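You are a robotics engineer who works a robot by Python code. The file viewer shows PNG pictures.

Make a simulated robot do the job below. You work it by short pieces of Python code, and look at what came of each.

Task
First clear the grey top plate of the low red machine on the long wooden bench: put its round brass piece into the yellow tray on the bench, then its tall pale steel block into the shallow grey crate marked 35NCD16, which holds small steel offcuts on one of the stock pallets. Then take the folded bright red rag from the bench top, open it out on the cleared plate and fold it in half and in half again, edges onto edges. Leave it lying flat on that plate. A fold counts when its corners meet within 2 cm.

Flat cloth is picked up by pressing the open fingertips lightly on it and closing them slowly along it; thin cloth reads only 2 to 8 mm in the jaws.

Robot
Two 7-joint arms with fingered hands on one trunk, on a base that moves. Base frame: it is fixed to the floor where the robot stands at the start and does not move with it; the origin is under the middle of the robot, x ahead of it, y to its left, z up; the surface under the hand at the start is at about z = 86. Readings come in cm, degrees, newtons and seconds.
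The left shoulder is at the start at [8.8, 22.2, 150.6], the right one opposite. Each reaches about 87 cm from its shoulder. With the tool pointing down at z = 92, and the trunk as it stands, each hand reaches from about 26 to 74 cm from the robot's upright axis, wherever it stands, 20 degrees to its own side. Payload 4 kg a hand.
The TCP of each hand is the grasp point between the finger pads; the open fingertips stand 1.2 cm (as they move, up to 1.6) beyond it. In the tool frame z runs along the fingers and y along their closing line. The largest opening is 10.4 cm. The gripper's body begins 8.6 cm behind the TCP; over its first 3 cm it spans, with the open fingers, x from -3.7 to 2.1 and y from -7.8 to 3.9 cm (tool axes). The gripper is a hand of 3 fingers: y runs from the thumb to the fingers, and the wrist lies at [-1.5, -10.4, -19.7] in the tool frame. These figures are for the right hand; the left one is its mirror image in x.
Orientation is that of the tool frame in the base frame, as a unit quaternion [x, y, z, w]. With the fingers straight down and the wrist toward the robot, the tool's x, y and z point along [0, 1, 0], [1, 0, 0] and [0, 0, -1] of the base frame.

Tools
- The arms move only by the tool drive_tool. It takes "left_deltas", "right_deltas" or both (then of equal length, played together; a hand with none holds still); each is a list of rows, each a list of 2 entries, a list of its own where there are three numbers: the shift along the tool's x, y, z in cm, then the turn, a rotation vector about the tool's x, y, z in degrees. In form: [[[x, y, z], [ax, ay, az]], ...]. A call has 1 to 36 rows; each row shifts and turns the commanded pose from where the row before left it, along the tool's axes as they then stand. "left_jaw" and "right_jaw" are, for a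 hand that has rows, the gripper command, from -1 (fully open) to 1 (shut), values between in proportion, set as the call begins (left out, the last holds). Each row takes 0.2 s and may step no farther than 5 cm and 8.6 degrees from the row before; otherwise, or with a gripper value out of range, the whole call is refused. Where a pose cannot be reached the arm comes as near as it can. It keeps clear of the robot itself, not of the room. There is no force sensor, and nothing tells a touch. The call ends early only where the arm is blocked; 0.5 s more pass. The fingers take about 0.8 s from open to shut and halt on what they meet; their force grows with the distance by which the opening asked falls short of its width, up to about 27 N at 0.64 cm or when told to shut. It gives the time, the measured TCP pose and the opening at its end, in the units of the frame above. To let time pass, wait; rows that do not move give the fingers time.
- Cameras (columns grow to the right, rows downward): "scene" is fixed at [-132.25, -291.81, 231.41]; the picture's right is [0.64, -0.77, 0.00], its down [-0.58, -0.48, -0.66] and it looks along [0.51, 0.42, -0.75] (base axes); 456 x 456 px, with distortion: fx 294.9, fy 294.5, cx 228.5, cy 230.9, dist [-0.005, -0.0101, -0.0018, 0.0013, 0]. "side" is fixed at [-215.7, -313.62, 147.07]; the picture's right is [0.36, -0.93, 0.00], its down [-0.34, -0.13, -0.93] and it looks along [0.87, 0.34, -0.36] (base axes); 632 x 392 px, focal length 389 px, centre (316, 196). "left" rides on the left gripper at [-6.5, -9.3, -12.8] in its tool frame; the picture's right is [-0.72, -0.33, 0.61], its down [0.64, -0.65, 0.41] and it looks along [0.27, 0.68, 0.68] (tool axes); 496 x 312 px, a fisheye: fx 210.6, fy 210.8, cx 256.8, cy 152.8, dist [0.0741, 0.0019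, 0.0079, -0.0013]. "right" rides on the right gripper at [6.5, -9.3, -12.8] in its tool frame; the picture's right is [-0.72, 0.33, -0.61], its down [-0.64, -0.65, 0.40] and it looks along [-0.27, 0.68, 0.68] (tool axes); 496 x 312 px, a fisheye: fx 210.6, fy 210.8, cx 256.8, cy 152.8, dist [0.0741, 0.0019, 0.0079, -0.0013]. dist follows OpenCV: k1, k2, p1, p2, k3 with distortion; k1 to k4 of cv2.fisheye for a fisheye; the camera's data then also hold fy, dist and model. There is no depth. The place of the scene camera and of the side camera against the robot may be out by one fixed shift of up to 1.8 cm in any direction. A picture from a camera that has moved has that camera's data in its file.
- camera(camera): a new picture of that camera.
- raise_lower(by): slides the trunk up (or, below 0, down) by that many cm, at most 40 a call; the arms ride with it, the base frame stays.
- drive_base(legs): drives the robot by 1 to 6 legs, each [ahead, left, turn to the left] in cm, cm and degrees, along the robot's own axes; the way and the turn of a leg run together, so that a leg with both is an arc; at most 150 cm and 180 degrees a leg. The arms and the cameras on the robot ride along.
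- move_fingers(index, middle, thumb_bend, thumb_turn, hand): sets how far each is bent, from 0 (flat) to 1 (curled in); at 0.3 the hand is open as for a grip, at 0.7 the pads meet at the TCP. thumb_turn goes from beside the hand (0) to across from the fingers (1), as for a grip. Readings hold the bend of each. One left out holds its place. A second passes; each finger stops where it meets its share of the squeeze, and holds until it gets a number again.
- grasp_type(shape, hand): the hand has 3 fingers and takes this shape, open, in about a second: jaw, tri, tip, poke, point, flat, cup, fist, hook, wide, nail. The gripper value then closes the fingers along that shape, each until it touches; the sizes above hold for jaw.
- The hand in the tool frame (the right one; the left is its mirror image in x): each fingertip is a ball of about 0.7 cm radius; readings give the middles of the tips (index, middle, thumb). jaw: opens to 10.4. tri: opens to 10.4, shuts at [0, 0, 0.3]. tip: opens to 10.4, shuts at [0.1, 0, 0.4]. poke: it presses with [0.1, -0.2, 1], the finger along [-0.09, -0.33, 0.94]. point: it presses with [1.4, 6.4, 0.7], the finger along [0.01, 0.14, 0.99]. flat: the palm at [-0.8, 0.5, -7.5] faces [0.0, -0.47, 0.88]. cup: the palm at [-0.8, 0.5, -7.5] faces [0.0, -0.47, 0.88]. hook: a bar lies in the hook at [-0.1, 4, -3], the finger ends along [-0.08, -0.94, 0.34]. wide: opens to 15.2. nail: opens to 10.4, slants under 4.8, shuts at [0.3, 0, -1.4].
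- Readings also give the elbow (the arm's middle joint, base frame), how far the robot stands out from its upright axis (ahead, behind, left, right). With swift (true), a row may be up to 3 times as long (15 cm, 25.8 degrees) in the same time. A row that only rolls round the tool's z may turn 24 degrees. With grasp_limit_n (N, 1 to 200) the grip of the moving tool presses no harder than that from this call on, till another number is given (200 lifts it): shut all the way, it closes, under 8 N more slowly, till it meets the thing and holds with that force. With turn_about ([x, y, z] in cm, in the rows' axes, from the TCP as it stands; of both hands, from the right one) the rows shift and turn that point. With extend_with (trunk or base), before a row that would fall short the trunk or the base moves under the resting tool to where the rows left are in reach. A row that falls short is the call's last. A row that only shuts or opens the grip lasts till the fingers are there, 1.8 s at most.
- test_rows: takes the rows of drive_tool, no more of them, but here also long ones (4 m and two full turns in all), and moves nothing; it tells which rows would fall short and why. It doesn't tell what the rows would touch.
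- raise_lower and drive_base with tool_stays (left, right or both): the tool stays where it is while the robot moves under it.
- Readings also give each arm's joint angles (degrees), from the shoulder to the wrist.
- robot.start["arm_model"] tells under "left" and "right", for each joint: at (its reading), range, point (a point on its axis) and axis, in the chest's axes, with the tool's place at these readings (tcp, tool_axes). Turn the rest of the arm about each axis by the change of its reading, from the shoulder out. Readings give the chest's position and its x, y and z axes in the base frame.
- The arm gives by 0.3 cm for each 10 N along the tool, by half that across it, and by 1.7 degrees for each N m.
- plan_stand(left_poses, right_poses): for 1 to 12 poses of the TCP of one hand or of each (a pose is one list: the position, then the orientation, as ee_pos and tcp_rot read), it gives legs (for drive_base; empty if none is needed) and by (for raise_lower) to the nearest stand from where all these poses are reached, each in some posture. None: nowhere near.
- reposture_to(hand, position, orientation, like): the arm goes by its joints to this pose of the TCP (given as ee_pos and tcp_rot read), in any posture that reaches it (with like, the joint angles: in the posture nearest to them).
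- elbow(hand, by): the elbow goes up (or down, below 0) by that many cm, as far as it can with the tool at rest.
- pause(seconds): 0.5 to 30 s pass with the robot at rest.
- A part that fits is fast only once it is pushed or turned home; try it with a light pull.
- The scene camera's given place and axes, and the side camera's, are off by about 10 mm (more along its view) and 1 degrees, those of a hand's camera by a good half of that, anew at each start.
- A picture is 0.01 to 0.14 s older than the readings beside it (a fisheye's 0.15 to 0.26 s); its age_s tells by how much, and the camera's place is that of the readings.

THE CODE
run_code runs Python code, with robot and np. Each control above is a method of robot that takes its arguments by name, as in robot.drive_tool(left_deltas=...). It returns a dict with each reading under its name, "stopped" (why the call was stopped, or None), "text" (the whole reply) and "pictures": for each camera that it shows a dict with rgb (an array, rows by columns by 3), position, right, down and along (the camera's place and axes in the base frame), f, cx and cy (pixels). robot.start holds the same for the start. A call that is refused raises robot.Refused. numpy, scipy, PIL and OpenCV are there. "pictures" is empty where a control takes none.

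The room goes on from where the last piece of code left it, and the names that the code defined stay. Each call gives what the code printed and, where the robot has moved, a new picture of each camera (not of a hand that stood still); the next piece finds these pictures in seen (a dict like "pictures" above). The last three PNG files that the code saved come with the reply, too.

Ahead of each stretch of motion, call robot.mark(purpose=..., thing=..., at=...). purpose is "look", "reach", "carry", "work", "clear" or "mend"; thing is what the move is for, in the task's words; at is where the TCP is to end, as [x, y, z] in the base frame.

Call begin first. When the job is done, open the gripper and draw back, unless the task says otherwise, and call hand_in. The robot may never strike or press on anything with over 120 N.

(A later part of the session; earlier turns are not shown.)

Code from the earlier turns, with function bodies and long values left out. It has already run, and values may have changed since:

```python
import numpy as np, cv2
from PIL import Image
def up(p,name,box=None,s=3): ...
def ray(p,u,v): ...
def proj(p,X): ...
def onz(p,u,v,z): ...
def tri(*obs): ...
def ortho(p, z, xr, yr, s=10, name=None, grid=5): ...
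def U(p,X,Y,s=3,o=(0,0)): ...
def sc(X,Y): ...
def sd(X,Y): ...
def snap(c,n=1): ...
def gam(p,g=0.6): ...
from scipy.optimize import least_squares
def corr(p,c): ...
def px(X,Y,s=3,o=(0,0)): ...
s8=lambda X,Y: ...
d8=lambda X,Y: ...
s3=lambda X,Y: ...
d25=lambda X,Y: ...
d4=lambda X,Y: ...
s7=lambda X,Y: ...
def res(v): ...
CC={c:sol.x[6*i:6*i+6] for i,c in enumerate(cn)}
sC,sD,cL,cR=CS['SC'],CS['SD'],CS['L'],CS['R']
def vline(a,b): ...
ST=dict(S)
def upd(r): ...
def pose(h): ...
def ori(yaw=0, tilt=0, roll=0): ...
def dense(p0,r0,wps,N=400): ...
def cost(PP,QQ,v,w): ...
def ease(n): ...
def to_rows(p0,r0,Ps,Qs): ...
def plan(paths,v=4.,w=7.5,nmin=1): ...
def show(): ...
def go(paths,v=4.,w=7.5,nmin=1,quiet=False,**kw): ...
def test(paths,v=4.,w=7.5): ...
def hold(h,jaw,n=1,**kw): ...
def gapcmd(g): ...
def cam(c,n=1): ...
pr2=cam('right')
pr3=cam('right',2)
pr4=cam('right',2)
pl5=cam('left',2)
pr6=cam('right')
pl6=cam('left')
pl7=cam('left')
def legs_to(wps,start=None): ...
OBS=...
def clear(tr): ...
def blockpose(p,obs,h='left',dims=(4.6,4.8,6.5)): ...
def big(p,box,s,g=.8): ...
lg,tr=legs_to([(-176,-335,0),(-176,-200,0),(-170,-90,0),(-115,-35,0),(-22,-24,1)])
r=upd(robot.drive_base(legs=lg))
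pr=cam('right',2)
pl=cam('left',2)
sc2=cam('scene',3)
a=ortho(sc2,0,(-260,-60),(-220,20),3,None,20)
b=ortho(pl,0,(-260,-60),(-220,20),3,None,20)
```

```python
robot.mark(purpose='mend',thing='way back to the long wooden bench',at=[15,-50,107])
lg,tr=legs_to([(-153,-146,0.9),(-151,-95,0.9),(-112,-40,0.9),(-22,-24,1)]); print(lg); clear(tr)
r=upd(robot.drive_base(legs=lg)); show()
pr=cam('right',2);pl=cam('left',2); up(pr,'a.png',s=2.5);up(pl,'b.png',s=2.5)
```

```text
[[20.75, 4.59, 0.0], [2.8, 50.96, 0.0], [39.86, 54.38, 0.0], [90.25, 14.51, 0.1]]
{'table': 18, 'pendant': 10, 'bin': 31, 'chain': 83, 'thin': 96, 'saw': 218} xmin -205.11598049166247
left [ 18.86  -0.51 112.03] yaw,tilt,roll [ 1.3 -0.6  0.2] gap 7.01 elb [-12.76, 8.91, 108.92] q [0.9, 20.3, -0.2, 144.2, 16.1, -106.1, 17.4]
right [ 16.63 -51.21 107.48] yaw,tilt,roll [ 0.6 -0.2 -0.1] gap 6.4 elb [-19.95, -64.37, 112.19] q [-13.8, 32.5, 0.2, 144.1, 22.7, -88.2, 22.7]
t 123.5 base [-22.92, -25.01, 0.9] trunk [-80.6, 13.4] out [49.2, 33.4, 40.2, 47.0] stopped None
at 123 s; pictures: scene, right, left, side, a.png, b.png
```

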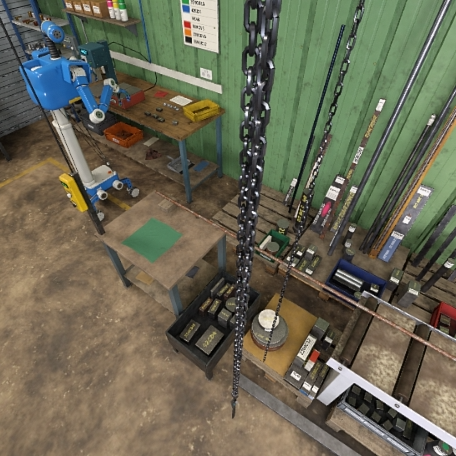

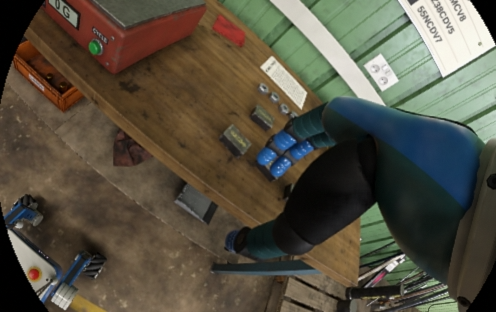

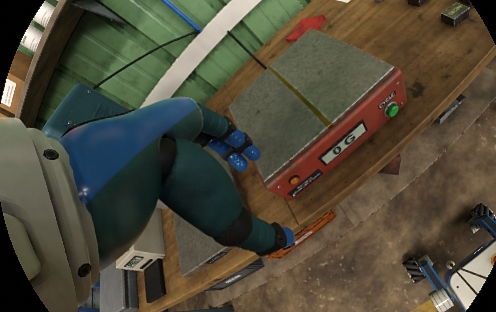

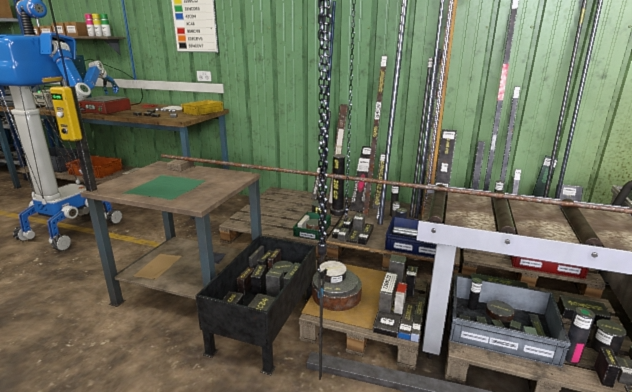

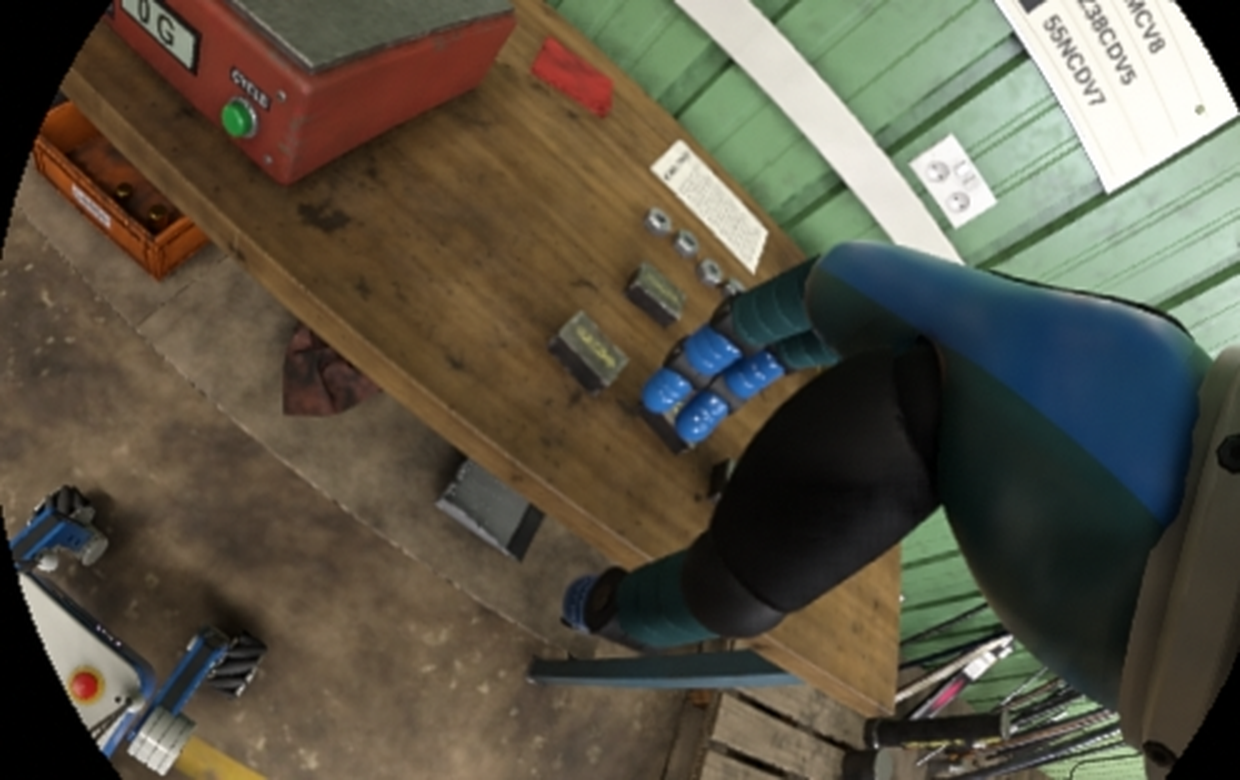

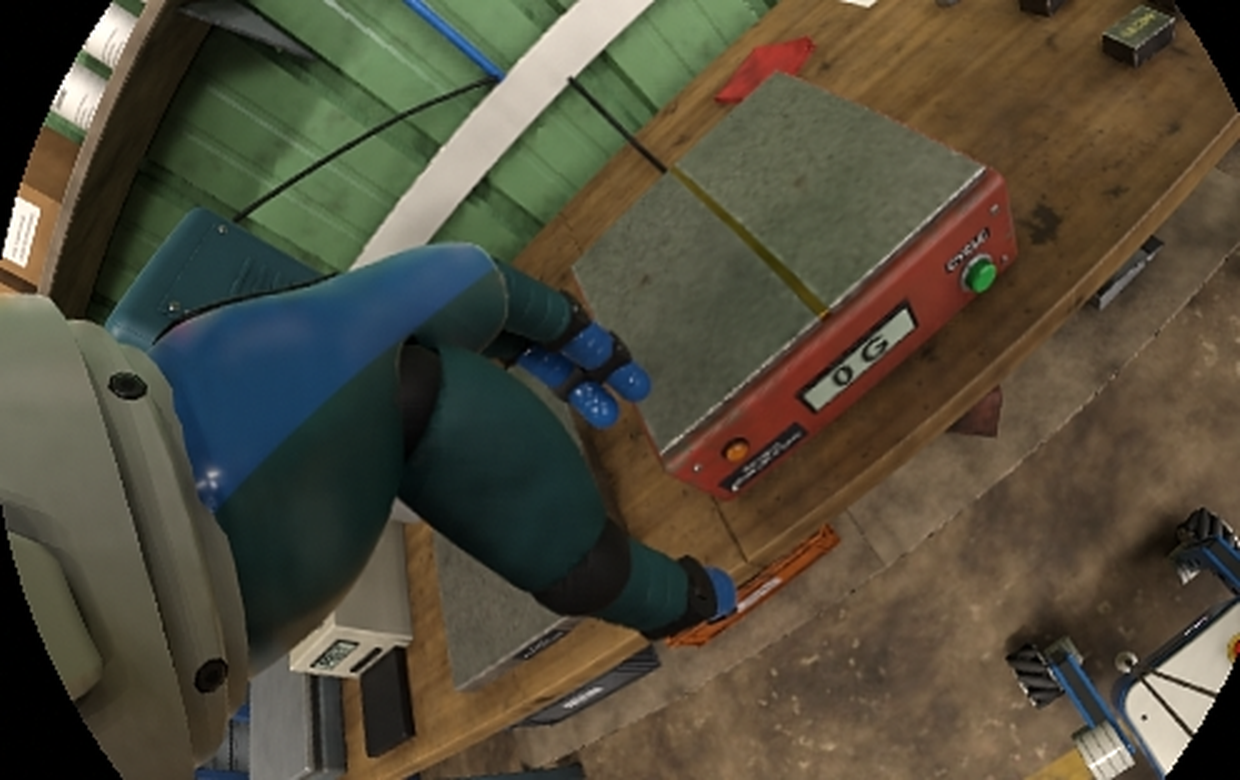

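```python
u=lambda p,X,Y:U(p,X,Y,2.5)
print('NR',tri(u(pl,985,166),u(pr,314,68)),tri(u(pl,985,166),u(pr,314,68),U(cR,80,757),U(pl7,1216,779)))
print('FR',tri(u(pl,778,71),U(pl7,877,350),U(pl5,1293,320),U(pl6,796,39,2)))
print('FL',tri(u(pl,573,268),U(pl5,894,671)),'stripe far',tri(u(pl,672,167),U(pl6,626,189,2),U(pl5,1104,502)))
print('stripe near',tri(u(pl,825,314),U(cL,1404,910)),'NL',onz(pl,*px(661,453,2.5),97.3))
a=ortho(pl,97.3,(25,65),(-30,12),16,None,5); b=ortho(pl7,97.3,(25,65),(-30,12),16,None,5)
Image.fromarray(np.hstack([a,b])).save('a.png')
def P7(p,r): return list(map(float,p))+r.as_quat().tolist()
r_=robot.plan_stand(right_poses=[P7([77,-27,87.5],ori(0)),P7([72,-23,87.5],ori(20)),P7([80,-20,87.5],ori(20))]); print(r_['text'])
```

```text
NR (array([ 31.97, -23.97,  96.59]), [0.1, 0.1]) (array([ 31.74, -23.93,  96.79]), [0.11, 0.23, 0.22, 0.06])
FR (array([ 58.69, -23.26,  96.23]), [0.06, 0.1, 0.04, 0.14])
FL (array([57.81,  6.79, 96.22]), [0.18, 0.18]) stripe far (array([58.12, -8.25, 96.47]), [0.06, 0.05, 0.01])
stripe near (array([31.09, -8.94, 96.84]), [0.03, 0.03]) NL [30.48  5.52 97.3 ]
legs: [[22.5, 0.0, 0.0], [0.0, 0.0, 60.0]]
by: -20.0
at 123 s; pictures: scene, side, a.png
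```

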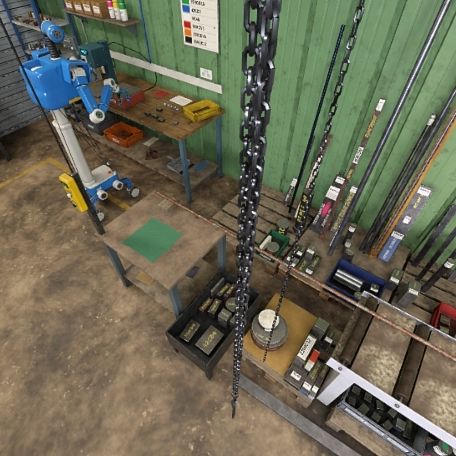

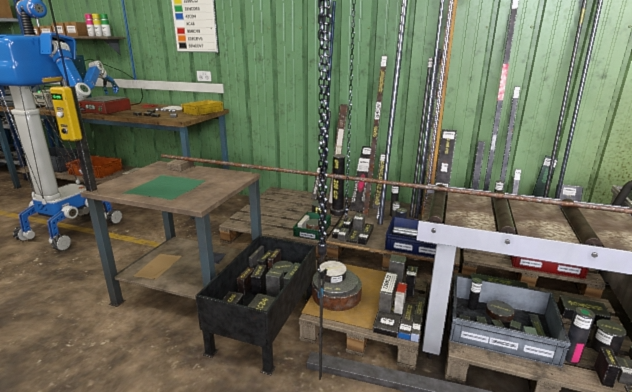

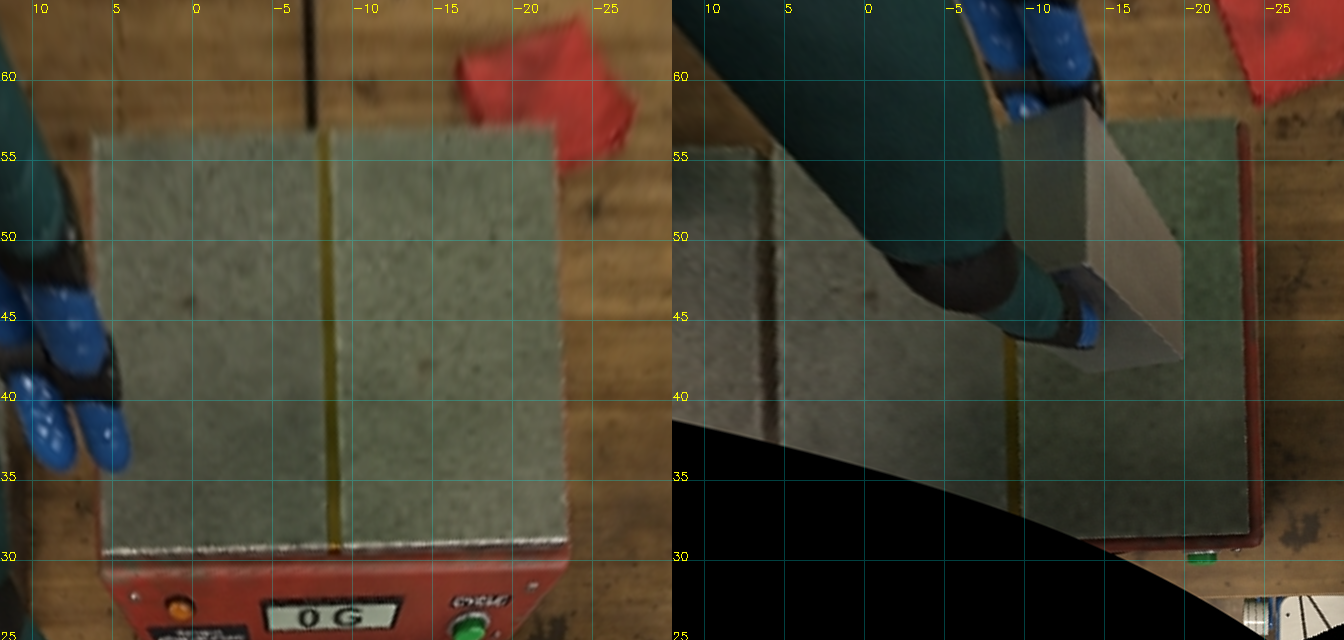

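```python
print('screw top far',tri(U(cL,472,850),u(pl,174,307)),tri(U(cL,472,850),u(pl,222,229)))
print('screw low far',tri(U(cL,656,854),U(pl5,451,851)))
PICS=[('L',cL),('R',cR),('R',pr2),('R',pr3),('R',pr4),('R',pr6),('L',pl5),('L',pl6),('L',pl7),('L',pl),('R',pr)]
def handmask(p,c):
    im=p['rgb'].astype(int); m=np.ones(im.shape[:2],np.uint8)
    poly=np.array([(215,265),(215,160),(250,140),(320,90),(496,100),(496,312),(430,312),(375,215),(310,265)])
    if c=='L': poly=np.array([(0,110),(195,90),(262,135),(335,195),(310,275),(255,270),(160,205),(100,312),(0,312)])
    cv2.fillPoly(m,[poly],0)
    yy,xx=np.mgrid[:312,:496]; m[np.hypot(xx-256.8,yy-152.8)>243]=0
    return m
sift=cv2.SIFT_create(contrastThreshold=0.012)
def feats(c,p,z,xr,yr,s):
    g=cv2.cvtColor(ortho(p,z,xr,yr,s,None,0),cv2.COLOR_RGB2GRAY)
    q=dict(p); q['rgb']=np.dstack([handmask(p,c)*255]*3); m=(ortho(q,z,xr,yr,s,None,0)[...,0]>250).astype(np.uint8)
    m=cv2.erode(m,np.ones((9,9)))
    g=cv2.createCLAHE(3,(8,8)).apply(g)
    k,d=sift.detectAndCompute(g,m)
    if d is None: return np.zeros((0,3)),None
    X=np.array([[xr[1]-a.pt[1]/s,yr[1]-a.pt[0]/s,z] for a in k]); return X,d
def matches(PICS,planes):
    out=[]
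    for pi,(z,xr,yr,s) in enumerate(planes):
        F=[feats(c,p,z,xr,yr,s) for c,p in PICS]
        for i in range(len(PICS)):
            for j in range(i):
                if F[i][1] is None or F[j][1] is None or len(F[j][1])<2: continue
                D=np.linalg.norm(F[i][0][:,None]-F[j][0][None],axis=2)
                E=np.linalg.norm(F[i][1][:,None]-F[j][1][None],axis=2) if len(F[i][1])*len(F[j][1])<4e5 else np.sqrt(np.maximum(0,(F[i][1]**2).sum(1)[:,None]+(F[j][1]**2).sum(1)[None]-2*F[i][1]@F[j][1].T))
                E[D>2.0]=1e4; b=E.argmin(1); e=E.min(1)
                for a in np.where(e<210)[0]:
                    if E[:,b[a]].argmin()==a: out.append((pi,i,j,proj(PICS[i][1],F[i][0][a]),proj(PICS[j][1],F[j][0][b[a]])))
    return out
PL=[(86,(27,93),(-105,14),6),(96.9,(31,58),(-23.5,6.5),10)]
M=matches(PICS,PL); import collections
print(len(M),collections.Counter(m[0] for m in M),collections.Counter((m[1],m[2]) for m in M))
```

```text
screw top far (array([ 53.27,  27.61, 126.01]), [2.75, 2.75]) (array([ 52.81,  20.26, 127.2 ]), [0.2, 0.2])
screw low far (array([ 52.72,  20.47, 116.51]), [0.01, 0.01])
4336 Counter({0: 3745, 1: 591}) Counter({(5, 4): 352, (6, 0): 349, (3, 1): 339, (1, 0): 274, (3, 0): 230, (7, 6): 179, (8, 6): 169, (8, 1): 167, (6, 3): 157, (8, 0): 144, (8, 3): 142, (9, 0): 140, (9, 1): 137, (10, 9): 125, (7, 0): 119, (6, 1): 116, (10, 1): 74, (4, 0): 72, (7, 3): 72, (2, 0): 65, (9, 7): 63, (9, 6): 61, (7, 1): 60, (7, 2): 57, (9, 8): 57, (4, 3): 56, (8, 4): 51, (2, 1): 50, (6, 2): 48, (6, 4): 48, (3, 2): 44, (9, 3): 44, (8, 7): 42, (4, 1): 38, (10, 8): 36, (5, 0): 21, (9, 2): 18, (10, 3): 18, (5, 3): 17, (10, 0): 17, (10, 6): 12, (10, 4): 10, (4, 2): 9, (8, 2): 8, (8, 5): 7, (5, 1): 6, (5, 2): 6, (10, 2): 4, (6, 5): 2, (10, 5): 2, (9, 4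): 1, (10, 7): 1})
at 123 s; pictures: none, as the robot has not moved
```

```python
def tipdraw(p,h,box,s=10,tips=None,pz=None):
    p0,r0=pz or pose(h); im=np.array(big(p,box,s,.8))
    for t in tips or ST[h+'_fingertips']:
        X=p0+r0.apply(t); d=X-p['position']; d/=np.linalg.norm(d); a=np.cross(d,[1,0,0]);a/=np.linalg.norm(a);b=np.cross(d,a)
        c=np.array([proj(p,X+.7*(a*np.cos(t_)+b*np.sin(t_))) for t_ in np.linspace(0,6.29,40)])
        cv2.polylines(im,[((c-box[:2]+.5)*s).astype(np.int32)],True,(255,255,0),1)
    return im
a=tipdraw(pr,'right',(215,135,305,265),7); b=tipdraw(pl,'left',(215,135,305,265),7)
Image.fromarray(np.hstack([a,b])).save('a.png')
```

```text
at 123 s; pictures: a.png
```

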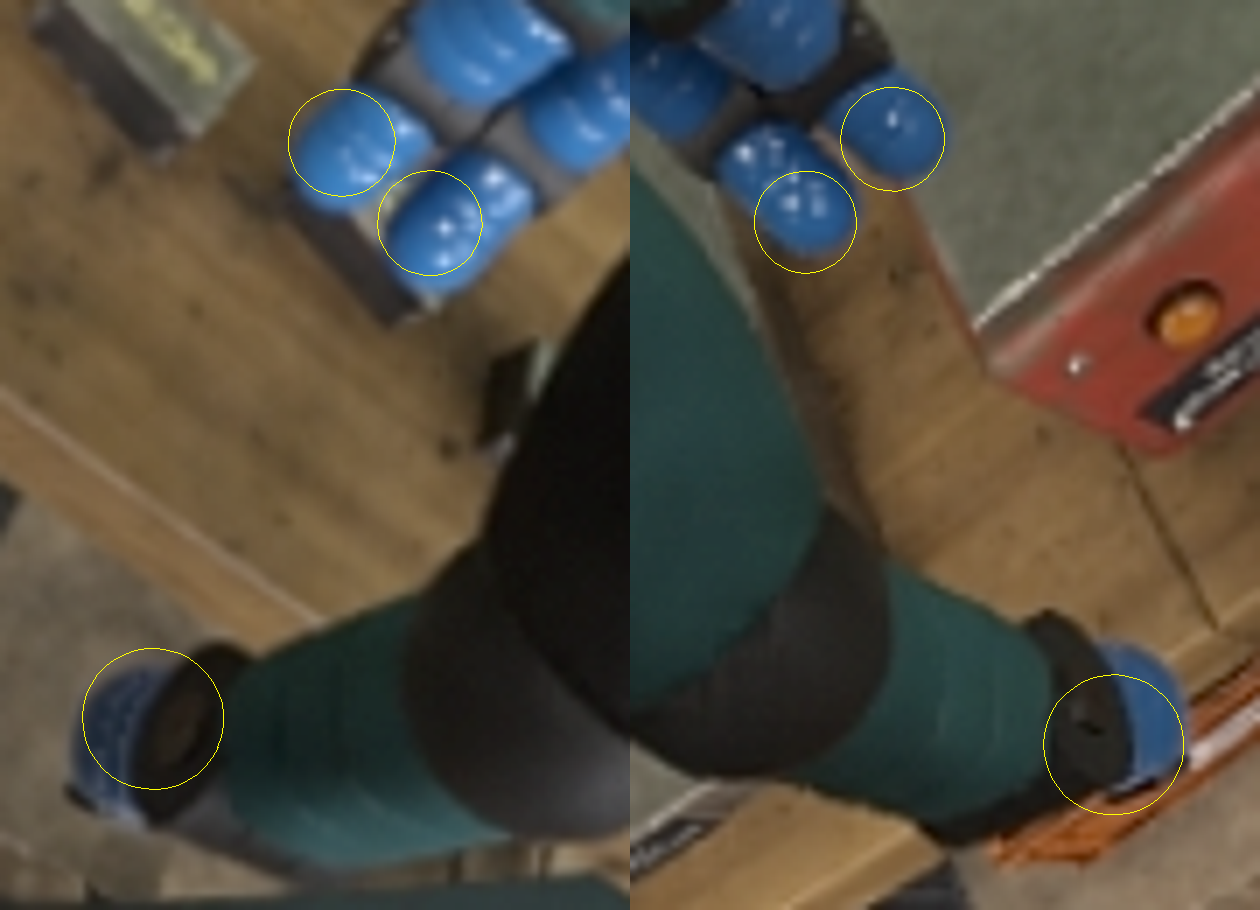

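```python
def rays(p,uv):
    x=(uv[:,0]-p['cx'])/p['f']; y=(uv[:,1]-p['cy'])/p['fy']; td=np.hypot(x,y)+1e-12; k=p['dist']; t=td.copy()
    for _ in range(12): t-=(t*(1+k[0]*t**2+k[1]*t**4+k[2]*t**6+k[3]*t**8)-td)/(1+3*k[0]*t**2+5*k[1]*t**4+7*k[2]*t**6+9*k[3]*t**8)
    return np.stack([x*np.sin(t)/td,y*np.sin(t)/td,np.cos(t)],1)
def calib(PICS,M,z0,TIP,prior={'L':np.zeros(6),'R':np.zeros(6)},cap=60):
    G=collections.defaultdict(list)
    for m in M: G[m[:3]].append(m)
    rng=np.random.default_rng(0); GG={}
    for k,v in G.items():
        if len(v)<6: continue
        v=[v[i] for i in rng.permutation(len(v))[:cap]]
        GG[k]=(rays(PICS[0][1],np.array([m[3] for m in v])),np.array([m[4] for m in v]))
    n=len(PICS); nz=len(z0)
    def cams(v): return [corr(corr(p,v[:6] if c=='L' else v[6:12]),v[12+nz+6*i:18+nz+6*i]) for i,(c,p) in enumerate(PICS)]
    def f(v):
        C=cams(v); r=[(v[:6]+prior['L'])/[.35,.35,.35,.45,.45,.45],(v[6:12]+prior['R'])/[.35,.35,.35,.45,.45,.45],v[12+nz:]/np.tile([.08,.08,.08,.12,.12,.12],n)]
        for (pi,i,j),(d,uv) in GG.items():
            p=C[i]; D=d@np.stack([p['right'],p['down'],p['along']]); X=p['position']+D*((v[12+pi]-p['position'][2])/D[:,2])[:,None]
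            e=(proj(C[j],X)-uv).ravel()/.8; r.append(np.sign(e)*np.sqrt(2*np.log1p(e*e/2)))
        for c,p,X,uv,sg in TIP: r.append((proj(corr(p,v[:6] if c=='L' else v[6:12]),X)-uv)/sg)
        return np.concatenate(r)
    s=least_squares(f,np.r_[np.zeros(12),z0,np.zeros(6*n)],max_nfev=30)
    cov=np.linalg.inv(s.jac.T@s.jac); print('L',s.x[:6],'R',s.x[6:12],'z',s.x[12:12+nz],'sd',np.sqrt(np.diag(cov))[:12+nz],'med',np.median(np.abs(s.fun)))
    print(s.x[12+nz:].reshape(-1,6)); return s.x
TIP=[]
for c,h,p,obs in [('R','right',pr,[(350,156),(438,238),(143,742)]),('L','left',pl,[(890-630,125),(803-630,203),(1120-630,717)])]:
    p0,r0=pose(h)
    for t,o,sg in zip(ST[h+'_fingertips'],obs,(.8,.8,1.5)): TIP.append((c,p,p0+r0.apply(t),np.array(px(*o,7,(215,135))),sg))
vx=calib(PICS,M,[86,96.9],TIP,prior=CC)
```

```text
L [ 0.06  0.15 -0.11  0.04 -0.34 -0.35] R [-0.3   0.14  0.09  0.81  0.52 -0.18] z [86.16 96.89] sd [0.05 0.05 0.1  0.07 0.07 0.07 0.05 0.04 0.1  0.07 0.07 0.07 0.1  0.09] med 0.2579518262753866
[[ 0.02 -0.04  0.04 -0.05  0.02  0.02]
 [-0.09  0.1   0.06 -0.1   0.03 -0.01]
 [-0.11  0.   -0.04  0.04  0.07 -0.  ]
 [ 0.08  0.1   0.1  -0.07  0.04  0.03]
 [-0.07 -0.09 -0.08  0.03 -0.14  0.08]
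 [ 0.02 -0.02 -0.04  0.07 -0.06 -0.01]
 [-0.01 -0.01  0.11  0.02 -0.08  0.05]
 [-0.08 -0.11  0.1   0.06 -0.06  0.09]
 [-0.17 -0.04 -0.03  0.12 -0.07 -0.06]
 [ 0.1  -0.   -0.22  0.01  0.03 -0.13]
 [-0.    0.08 -0.02 -0.03  0.02 -0.04]]
at 123 s; pictures: none, as the robot has not moved
```

```python
CC2={'left':vx[:6].copy(),'right':vx[6:12].copy()}
def cam(c,n=1):
    p=corr(snap(c,n),CC[{'left':'L','right':'R','scene':'SC','side':'SD'}[c]])
    return corr(p,CC2[c]) if c in CC2 else p
ZP=96.9; ZB=86.15
robot.mark(purpose='reach',thing='folded bright red rag',at=[75,-27,88])
lg,tr=legs_to([(-2.5,-24,10)]); print(lg)
r=upd(robot.drive_base(legs=lg)); show()
path={'right':[([56,-38,111],ori(10)),([71,-31,109],ori(10))],'left':[([48,-3,122],ori(0))]}
t=test(path)
```

```text
[[20.45, -0.93, 9.1]]
left [ 35.33   6.63 112.05] yaw,tilt,roll [10.2 -0.5  0.4] gap 7.01 elb [2.64, 10.96, 109.26] q [1.0, 20.3, -0.3, 144.0, 16.1, -106.0, 17.4]
right [ 40.84 -43.84 107.38] yaw,tilt,roll [ 9.8 -0.2 -0.1] gap 6.4 elb [6.6, -62.4, 112.3] q [-13.7, 32.5, 0.1, 144.0, 22.7, -88.2, 22.7]
t 125.6 base [-2.01, -23.61, 9.5] trunk [-80.6, 13.4] out [49.2, 34.3, 40.1, 47.1] stopped None
every row is in reach
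left fingertips at the last pose, as now bent (base frame): [[52.0, -3.5, 121.7], [51.9, -1.8, 121.7], [43.4, -2.9, 121.8]]
right fingertips at the last pose, as now bent (base frame): [[74.7, -29.6, 108.7], [75.0, -31.3, 108.7], [66.9, -31.6, 108.8]]
at 126 s; pictures: scene, right, left, side
```

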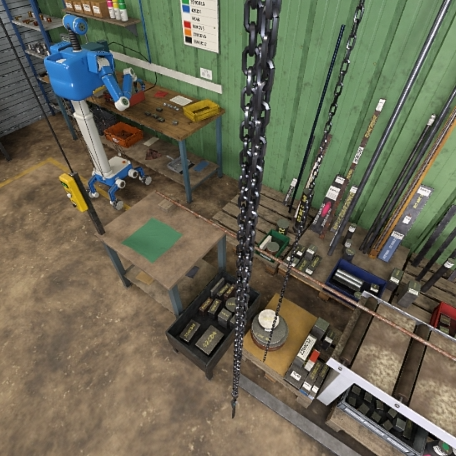

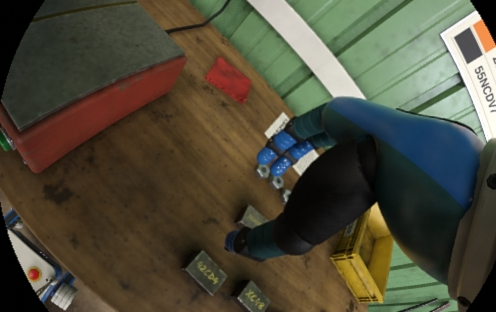

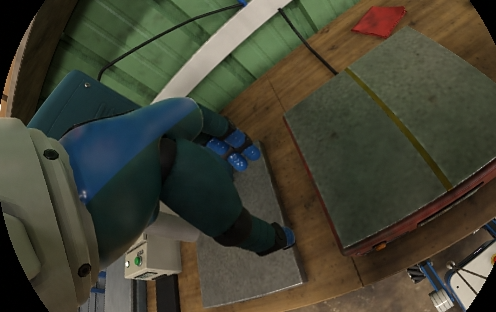

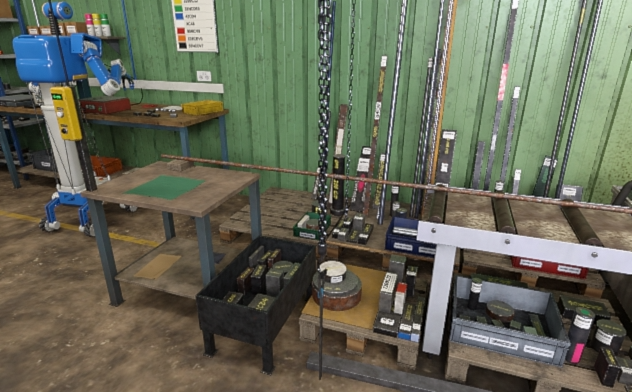

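```python
path={'right':[([56,-38,109],ori(10)),([71,-31,107],ori(10))],'left':[([48,-3,120],ori(0))]}
r=go(path,right_jaw=gapcmd(3.5),left_jaw=gapcmd(3.5))
prH=cam('right',3)
r=upd(robot.raise_lower(by=-12)); show()
prI=cam('right',6); plI=cam('left',3)
up(prI,'a.png',s=3); big(prI,(130,40,310,200),7,.7).save('b.png'); ortho(gam(prI,.7),87,(67,87),(-37,-17),45,'c.png',0)
```

```text
rows 10
left [ 47.77  -2.83 120.04] yaw,tilt,roll [-0.2  0.2 -0.1] gap 3.25 elb [20.13, 8.0, 113.94] q [31.6, 13.8, -10.2, 125.1, 15.9, -113.7, 19.5]
right [ 70.9  -31.01 107.05] yaw,tilt,roll [ 9.8 -0.1 -0.2] gap 3.32 elb [33.16, -48.35, 117.84] q [39.0, 21.0, -13.4, 79.0, 17.6, -76.1, 20.2]
t 128.8 base [-2.01, -23.61, 9.5] trunk [-80.6, 13.4] out [76.9, 34.2, 34.1, 37.8] stopped None
left [ 47.79  -2.92 108.17] yaw,tilt,roll [-0.2  0.2 -0.1] gap 3.25 elb [20.21, 8.08, 102.33] q [31.6, 13.9, -10.2, 125.0, 15.9, -113.6, 19.5]
right [ 70.92 -31.06  95.15] yaw,tilt,roll [ 9.8  0.1 -0.1] gap 3.32 elb [33.29, -48.57, 106.05] q [39.0, 21.0, -13.4, 78.9, 17.5, -76.1, 20.1]
t 130.8 base [-2.01, -23.61, 9.5] trunk [-68.6, 25.4] out [76.9, 34.3, 34.1, 37.8] stopped None
at 131 s; pictures: scene, right, left, side, a.png, b.png, c.png
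```

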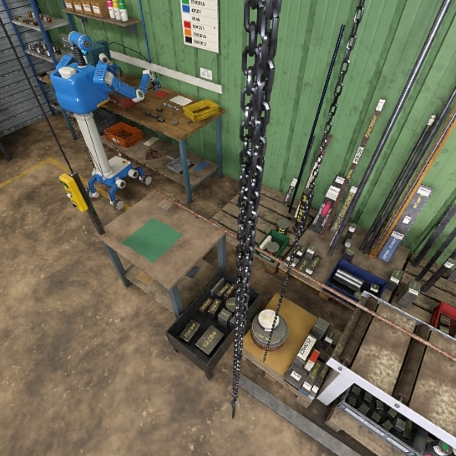

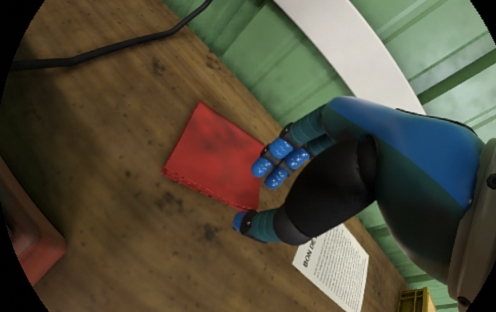

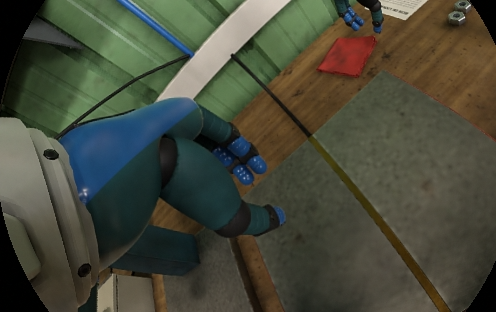

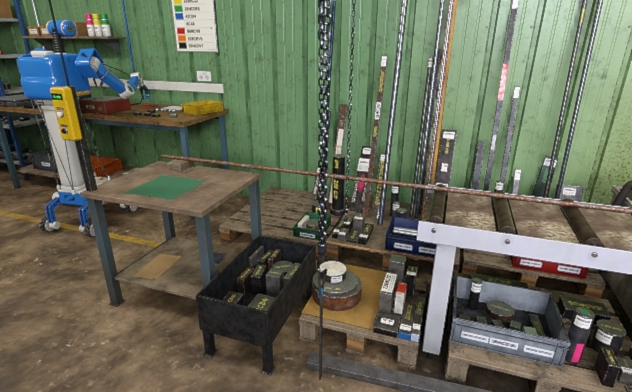

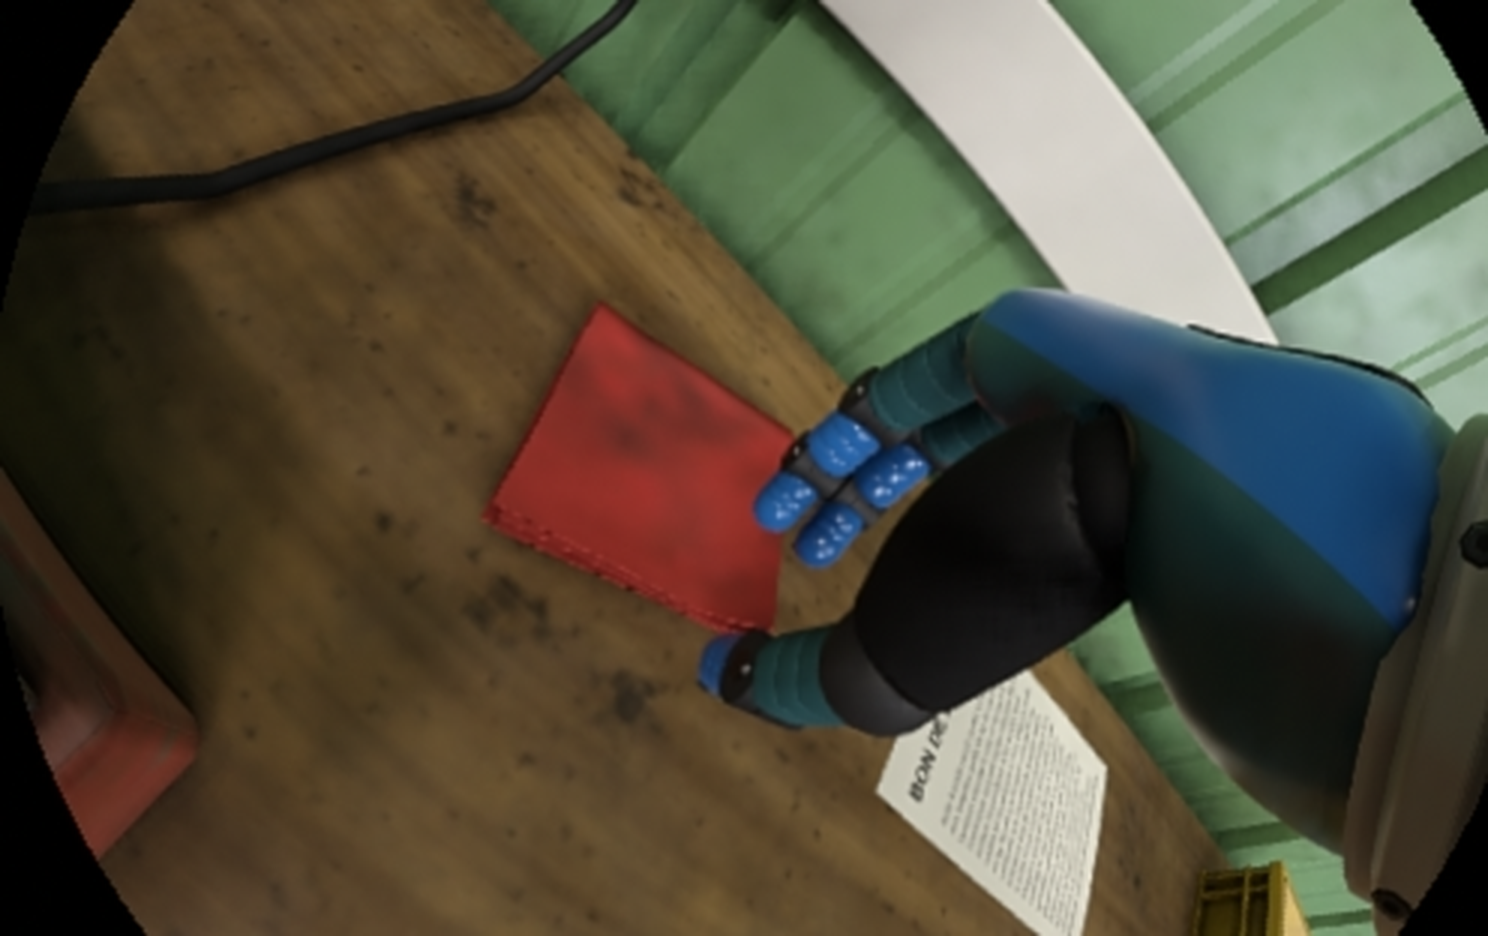

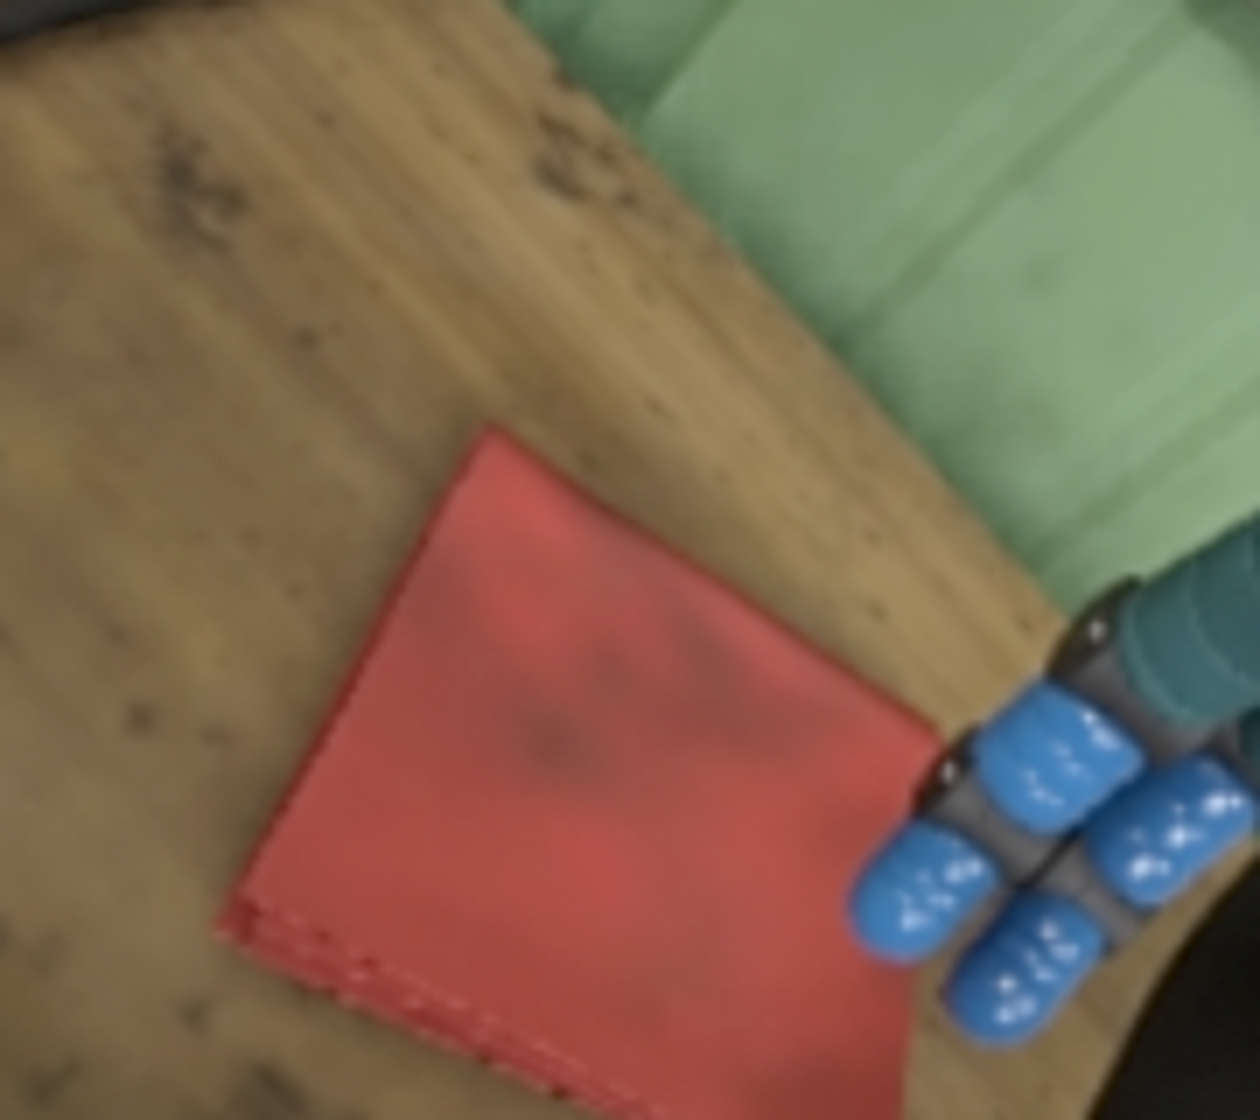

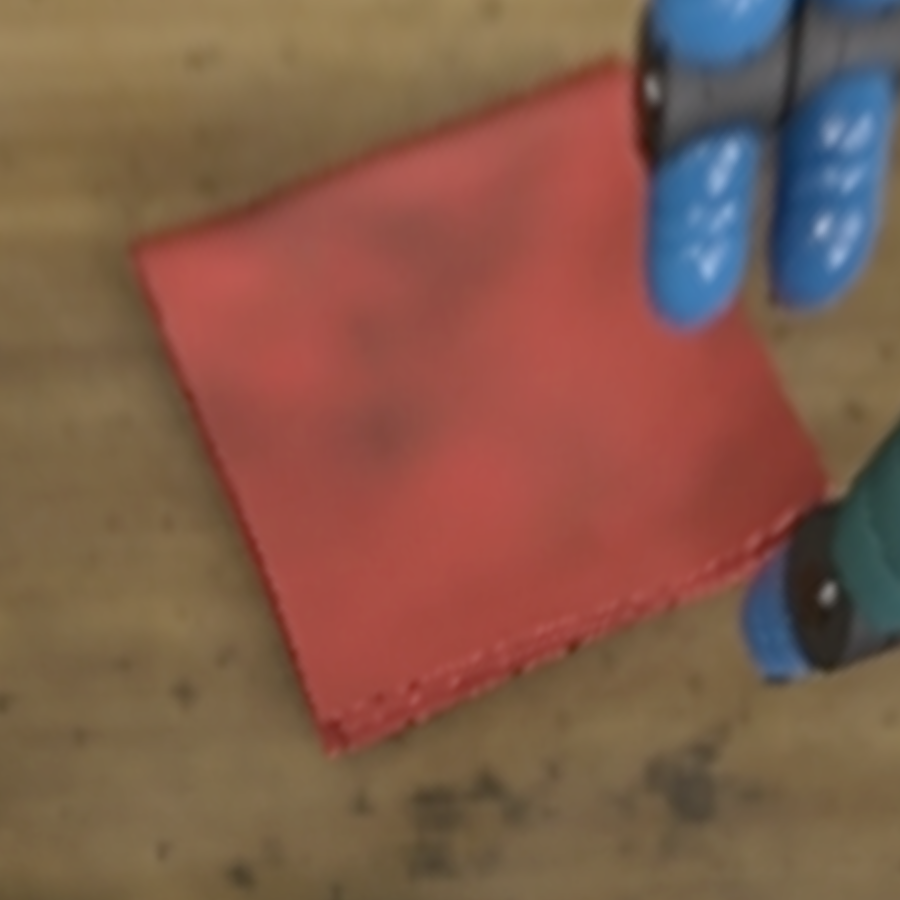

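```python
def redview(p,box,s):
    im=np.array(Image.fromarray(p['rgb']).crop(box)).astype(float)
    im=np.clip(im*1.7,0,255).astype(np.uint8)
    return Image.fromarray(im).resize((im.shape[1]*s,im.shape[0]*s),Image.LANCZOS)
redview(prI,(152,135,272,222),12).save('a.png')
def around(p,X,w,s):
    c=proj(p,X).round().astype(int); return redview(p,(c[0]-w,c[1]-w,c[0]+w,c[1]+w),s)
W=Image.new('RGB',(1440,720)); W.paste(around(plI,[77,-27,87],40,9),(0,0)); W.paste(around(prH,[77,-27,87],45,8),(720,0)); W.save('b.png')
W=Image.new('RGB',(1440,720)); W.paste(around(pl6,[77,-27,87],40,9),(0,0)); W.paste(around(pr3,[77,-27,87],40,9),(720,0)); W.save('c.png')
```

```text
at 131 s; pictures: a.png, b.png, c.png
```

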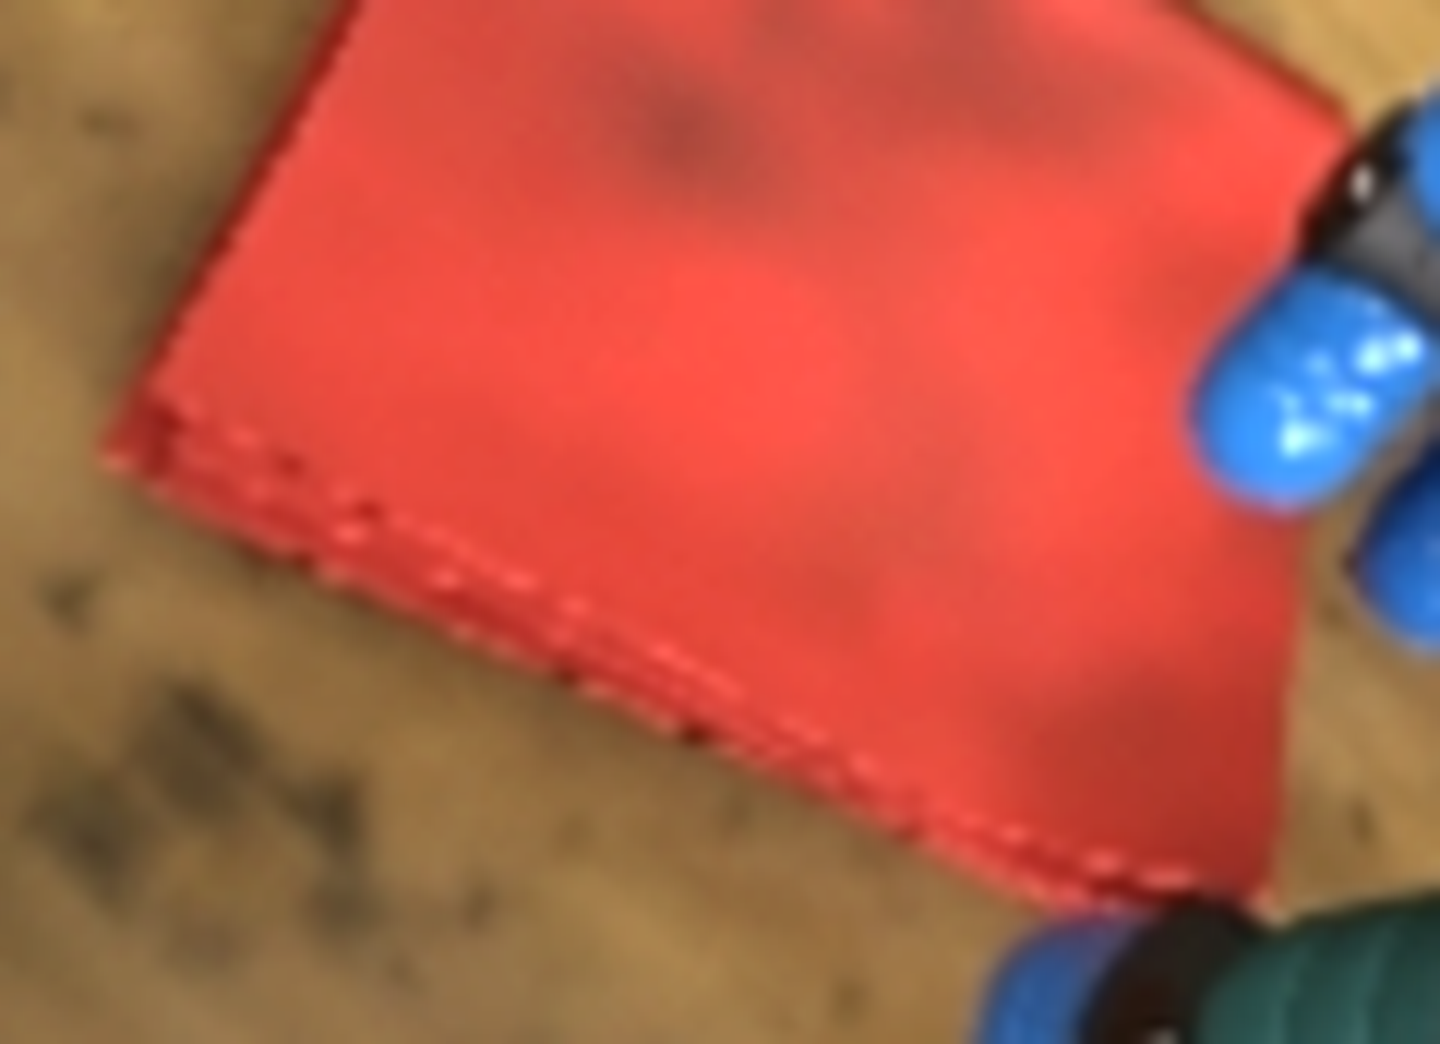

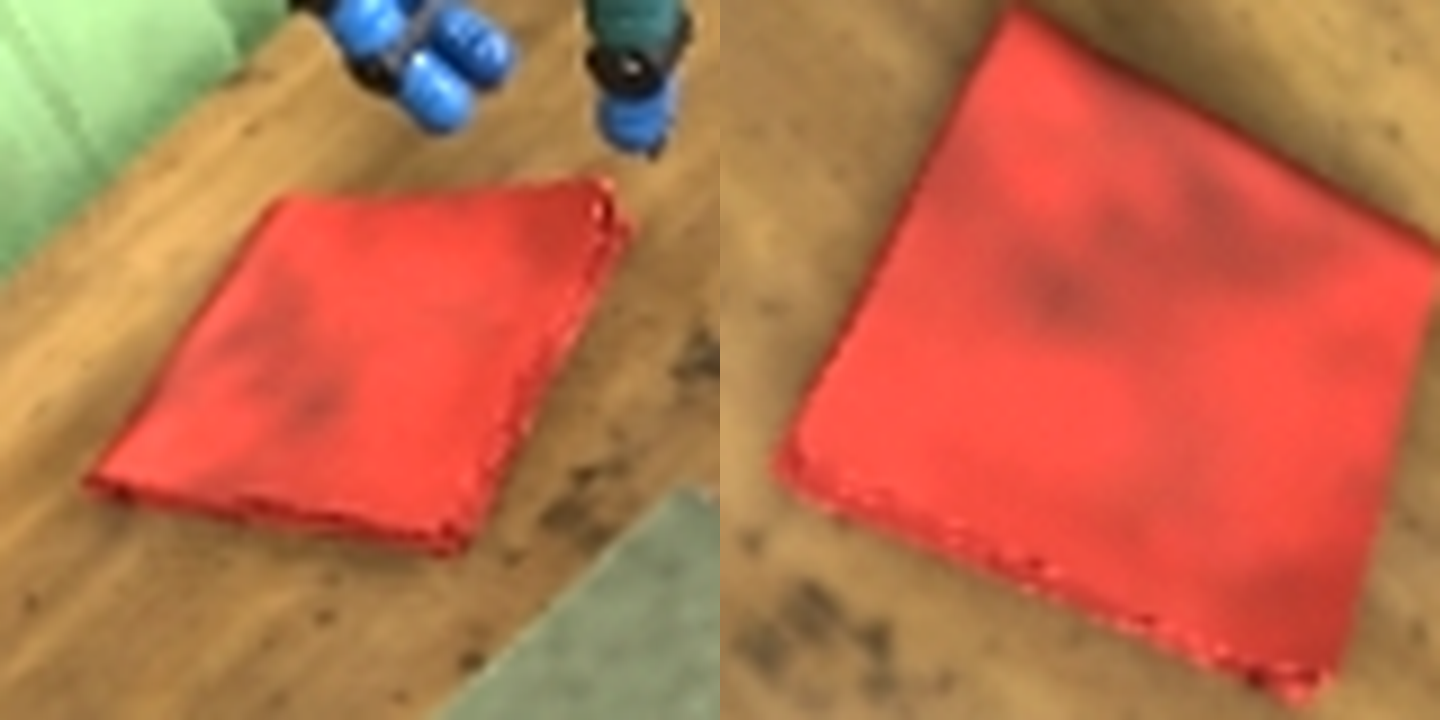

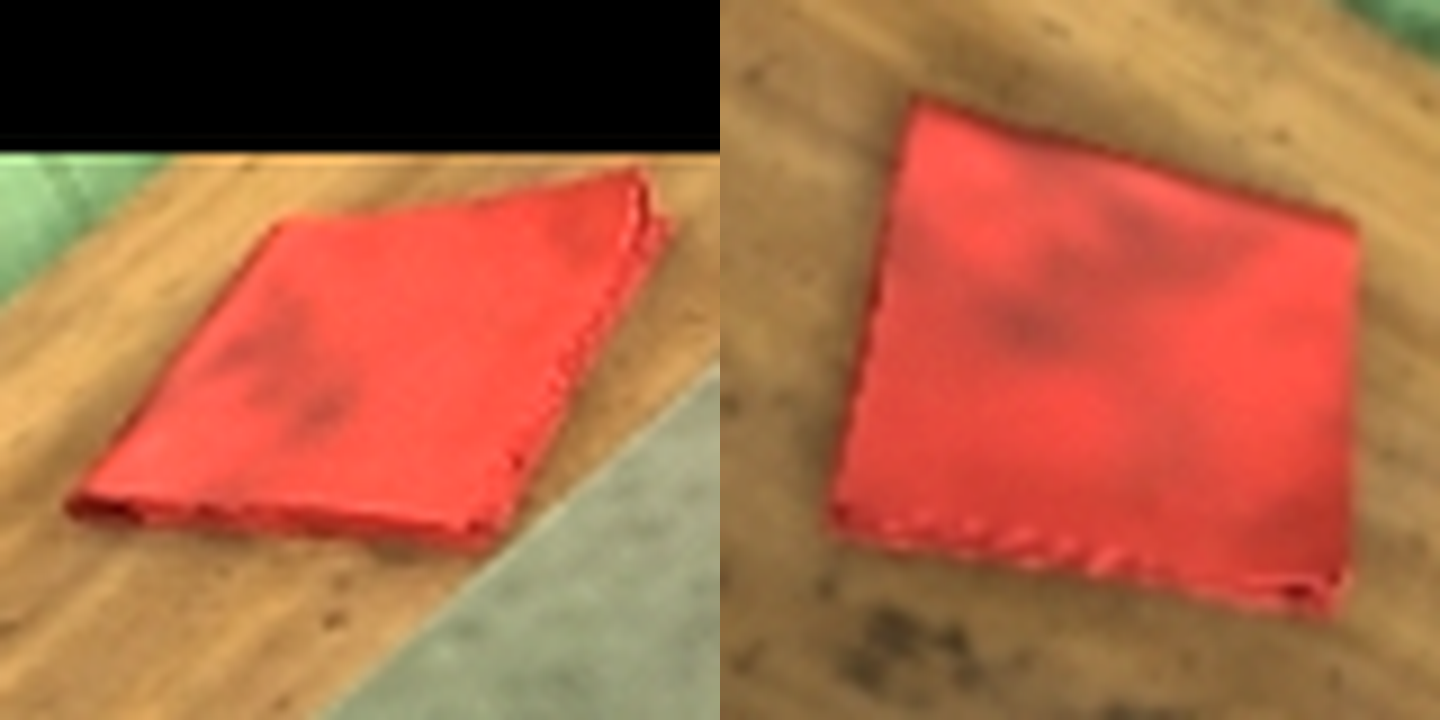

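```python
cI=proj(plI,[77,-27,87]).round().astype(int)-40; cH=proj(prH,[77,-27,87]).round().astype(int)-45
uI=lambda X,Y:U(plI,X,Y,9,cI); uH=lambda X,Y:U(prH,X-720,Y,8,cH); uR=lambda X,Y:U(prI,X,Y,12,(152,135))
print('top NL',tri(uR(160,392),uI(455,512),uH(800,440)))
print('bottom NL',tri(uR(103,462),uI(462,556),uH(775,470)))
print('FL',tri(U(prI,602,302),uI(85,478),uH(1015,2)))
print('stain',tri(uR(685,130),uI(318,402),uH(1058,295)))
print('top NR',tri(uR(1275,890),uI(600,178),uH(1338,665)))
# plane sweep of the stain texture between the two right-camera views
def sweep(p,q,xr,yr,zs,s=12):
    o=[]
    for z in zs:
        a=ortho(p,z,xr,yr,s,None,0)[...,0].astype(np.float32); b=ortho(q,z,xr,yr,s,None,0)[...,0].astype(np.float32)
        a=cv2.GaussianBlur(a,(0,0),2)-cv2.GaussianBlur(a,(0,0),12); b=cv2.GaussianBlur(b,(0,0),2)-cv2.GaussianBlur(b,(0,0),12)
        o.append((a*b).sum()/np.sqrt((a*a).sum()*(b*b).sum()))
    i=int(np.argmax(o)); return round(float(zs[i]),2),round(float(o[i]),2)
zs=np.arange(85,89,.05)
print('cloth',sweep(prI,prH,(74,81),(-29,-23.5),zs),'bench',sweep(prI,prH,(66,70),(-31,-19),zs),sweep(prI,prH,(70,86),(-18,-12),zs))
```

```text
top NL (array([ 70.98, -24.41,  87.19]), [0.21, 0.42, 0.34])
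bottom NL (array([ 70.84, -24.33,  85.75]), [0.13, 0.14, 0.16])
FL (array([ 81.7 , -19.99,  86.82]), [0.07, 0.1, 0.05])
stain (array([ 77.67, -25.55,  86.68]), [0.08, 0.13, 0.08])
top NR (array([ 75.99, -35.21,  87.46]), [0.1, 0.07, 0.16])
cloth (86.35, 0.98) bench (85.25, 0.94) (85.9, 0.92)
at 131 s; pictures: none, as the robot has not moved
```

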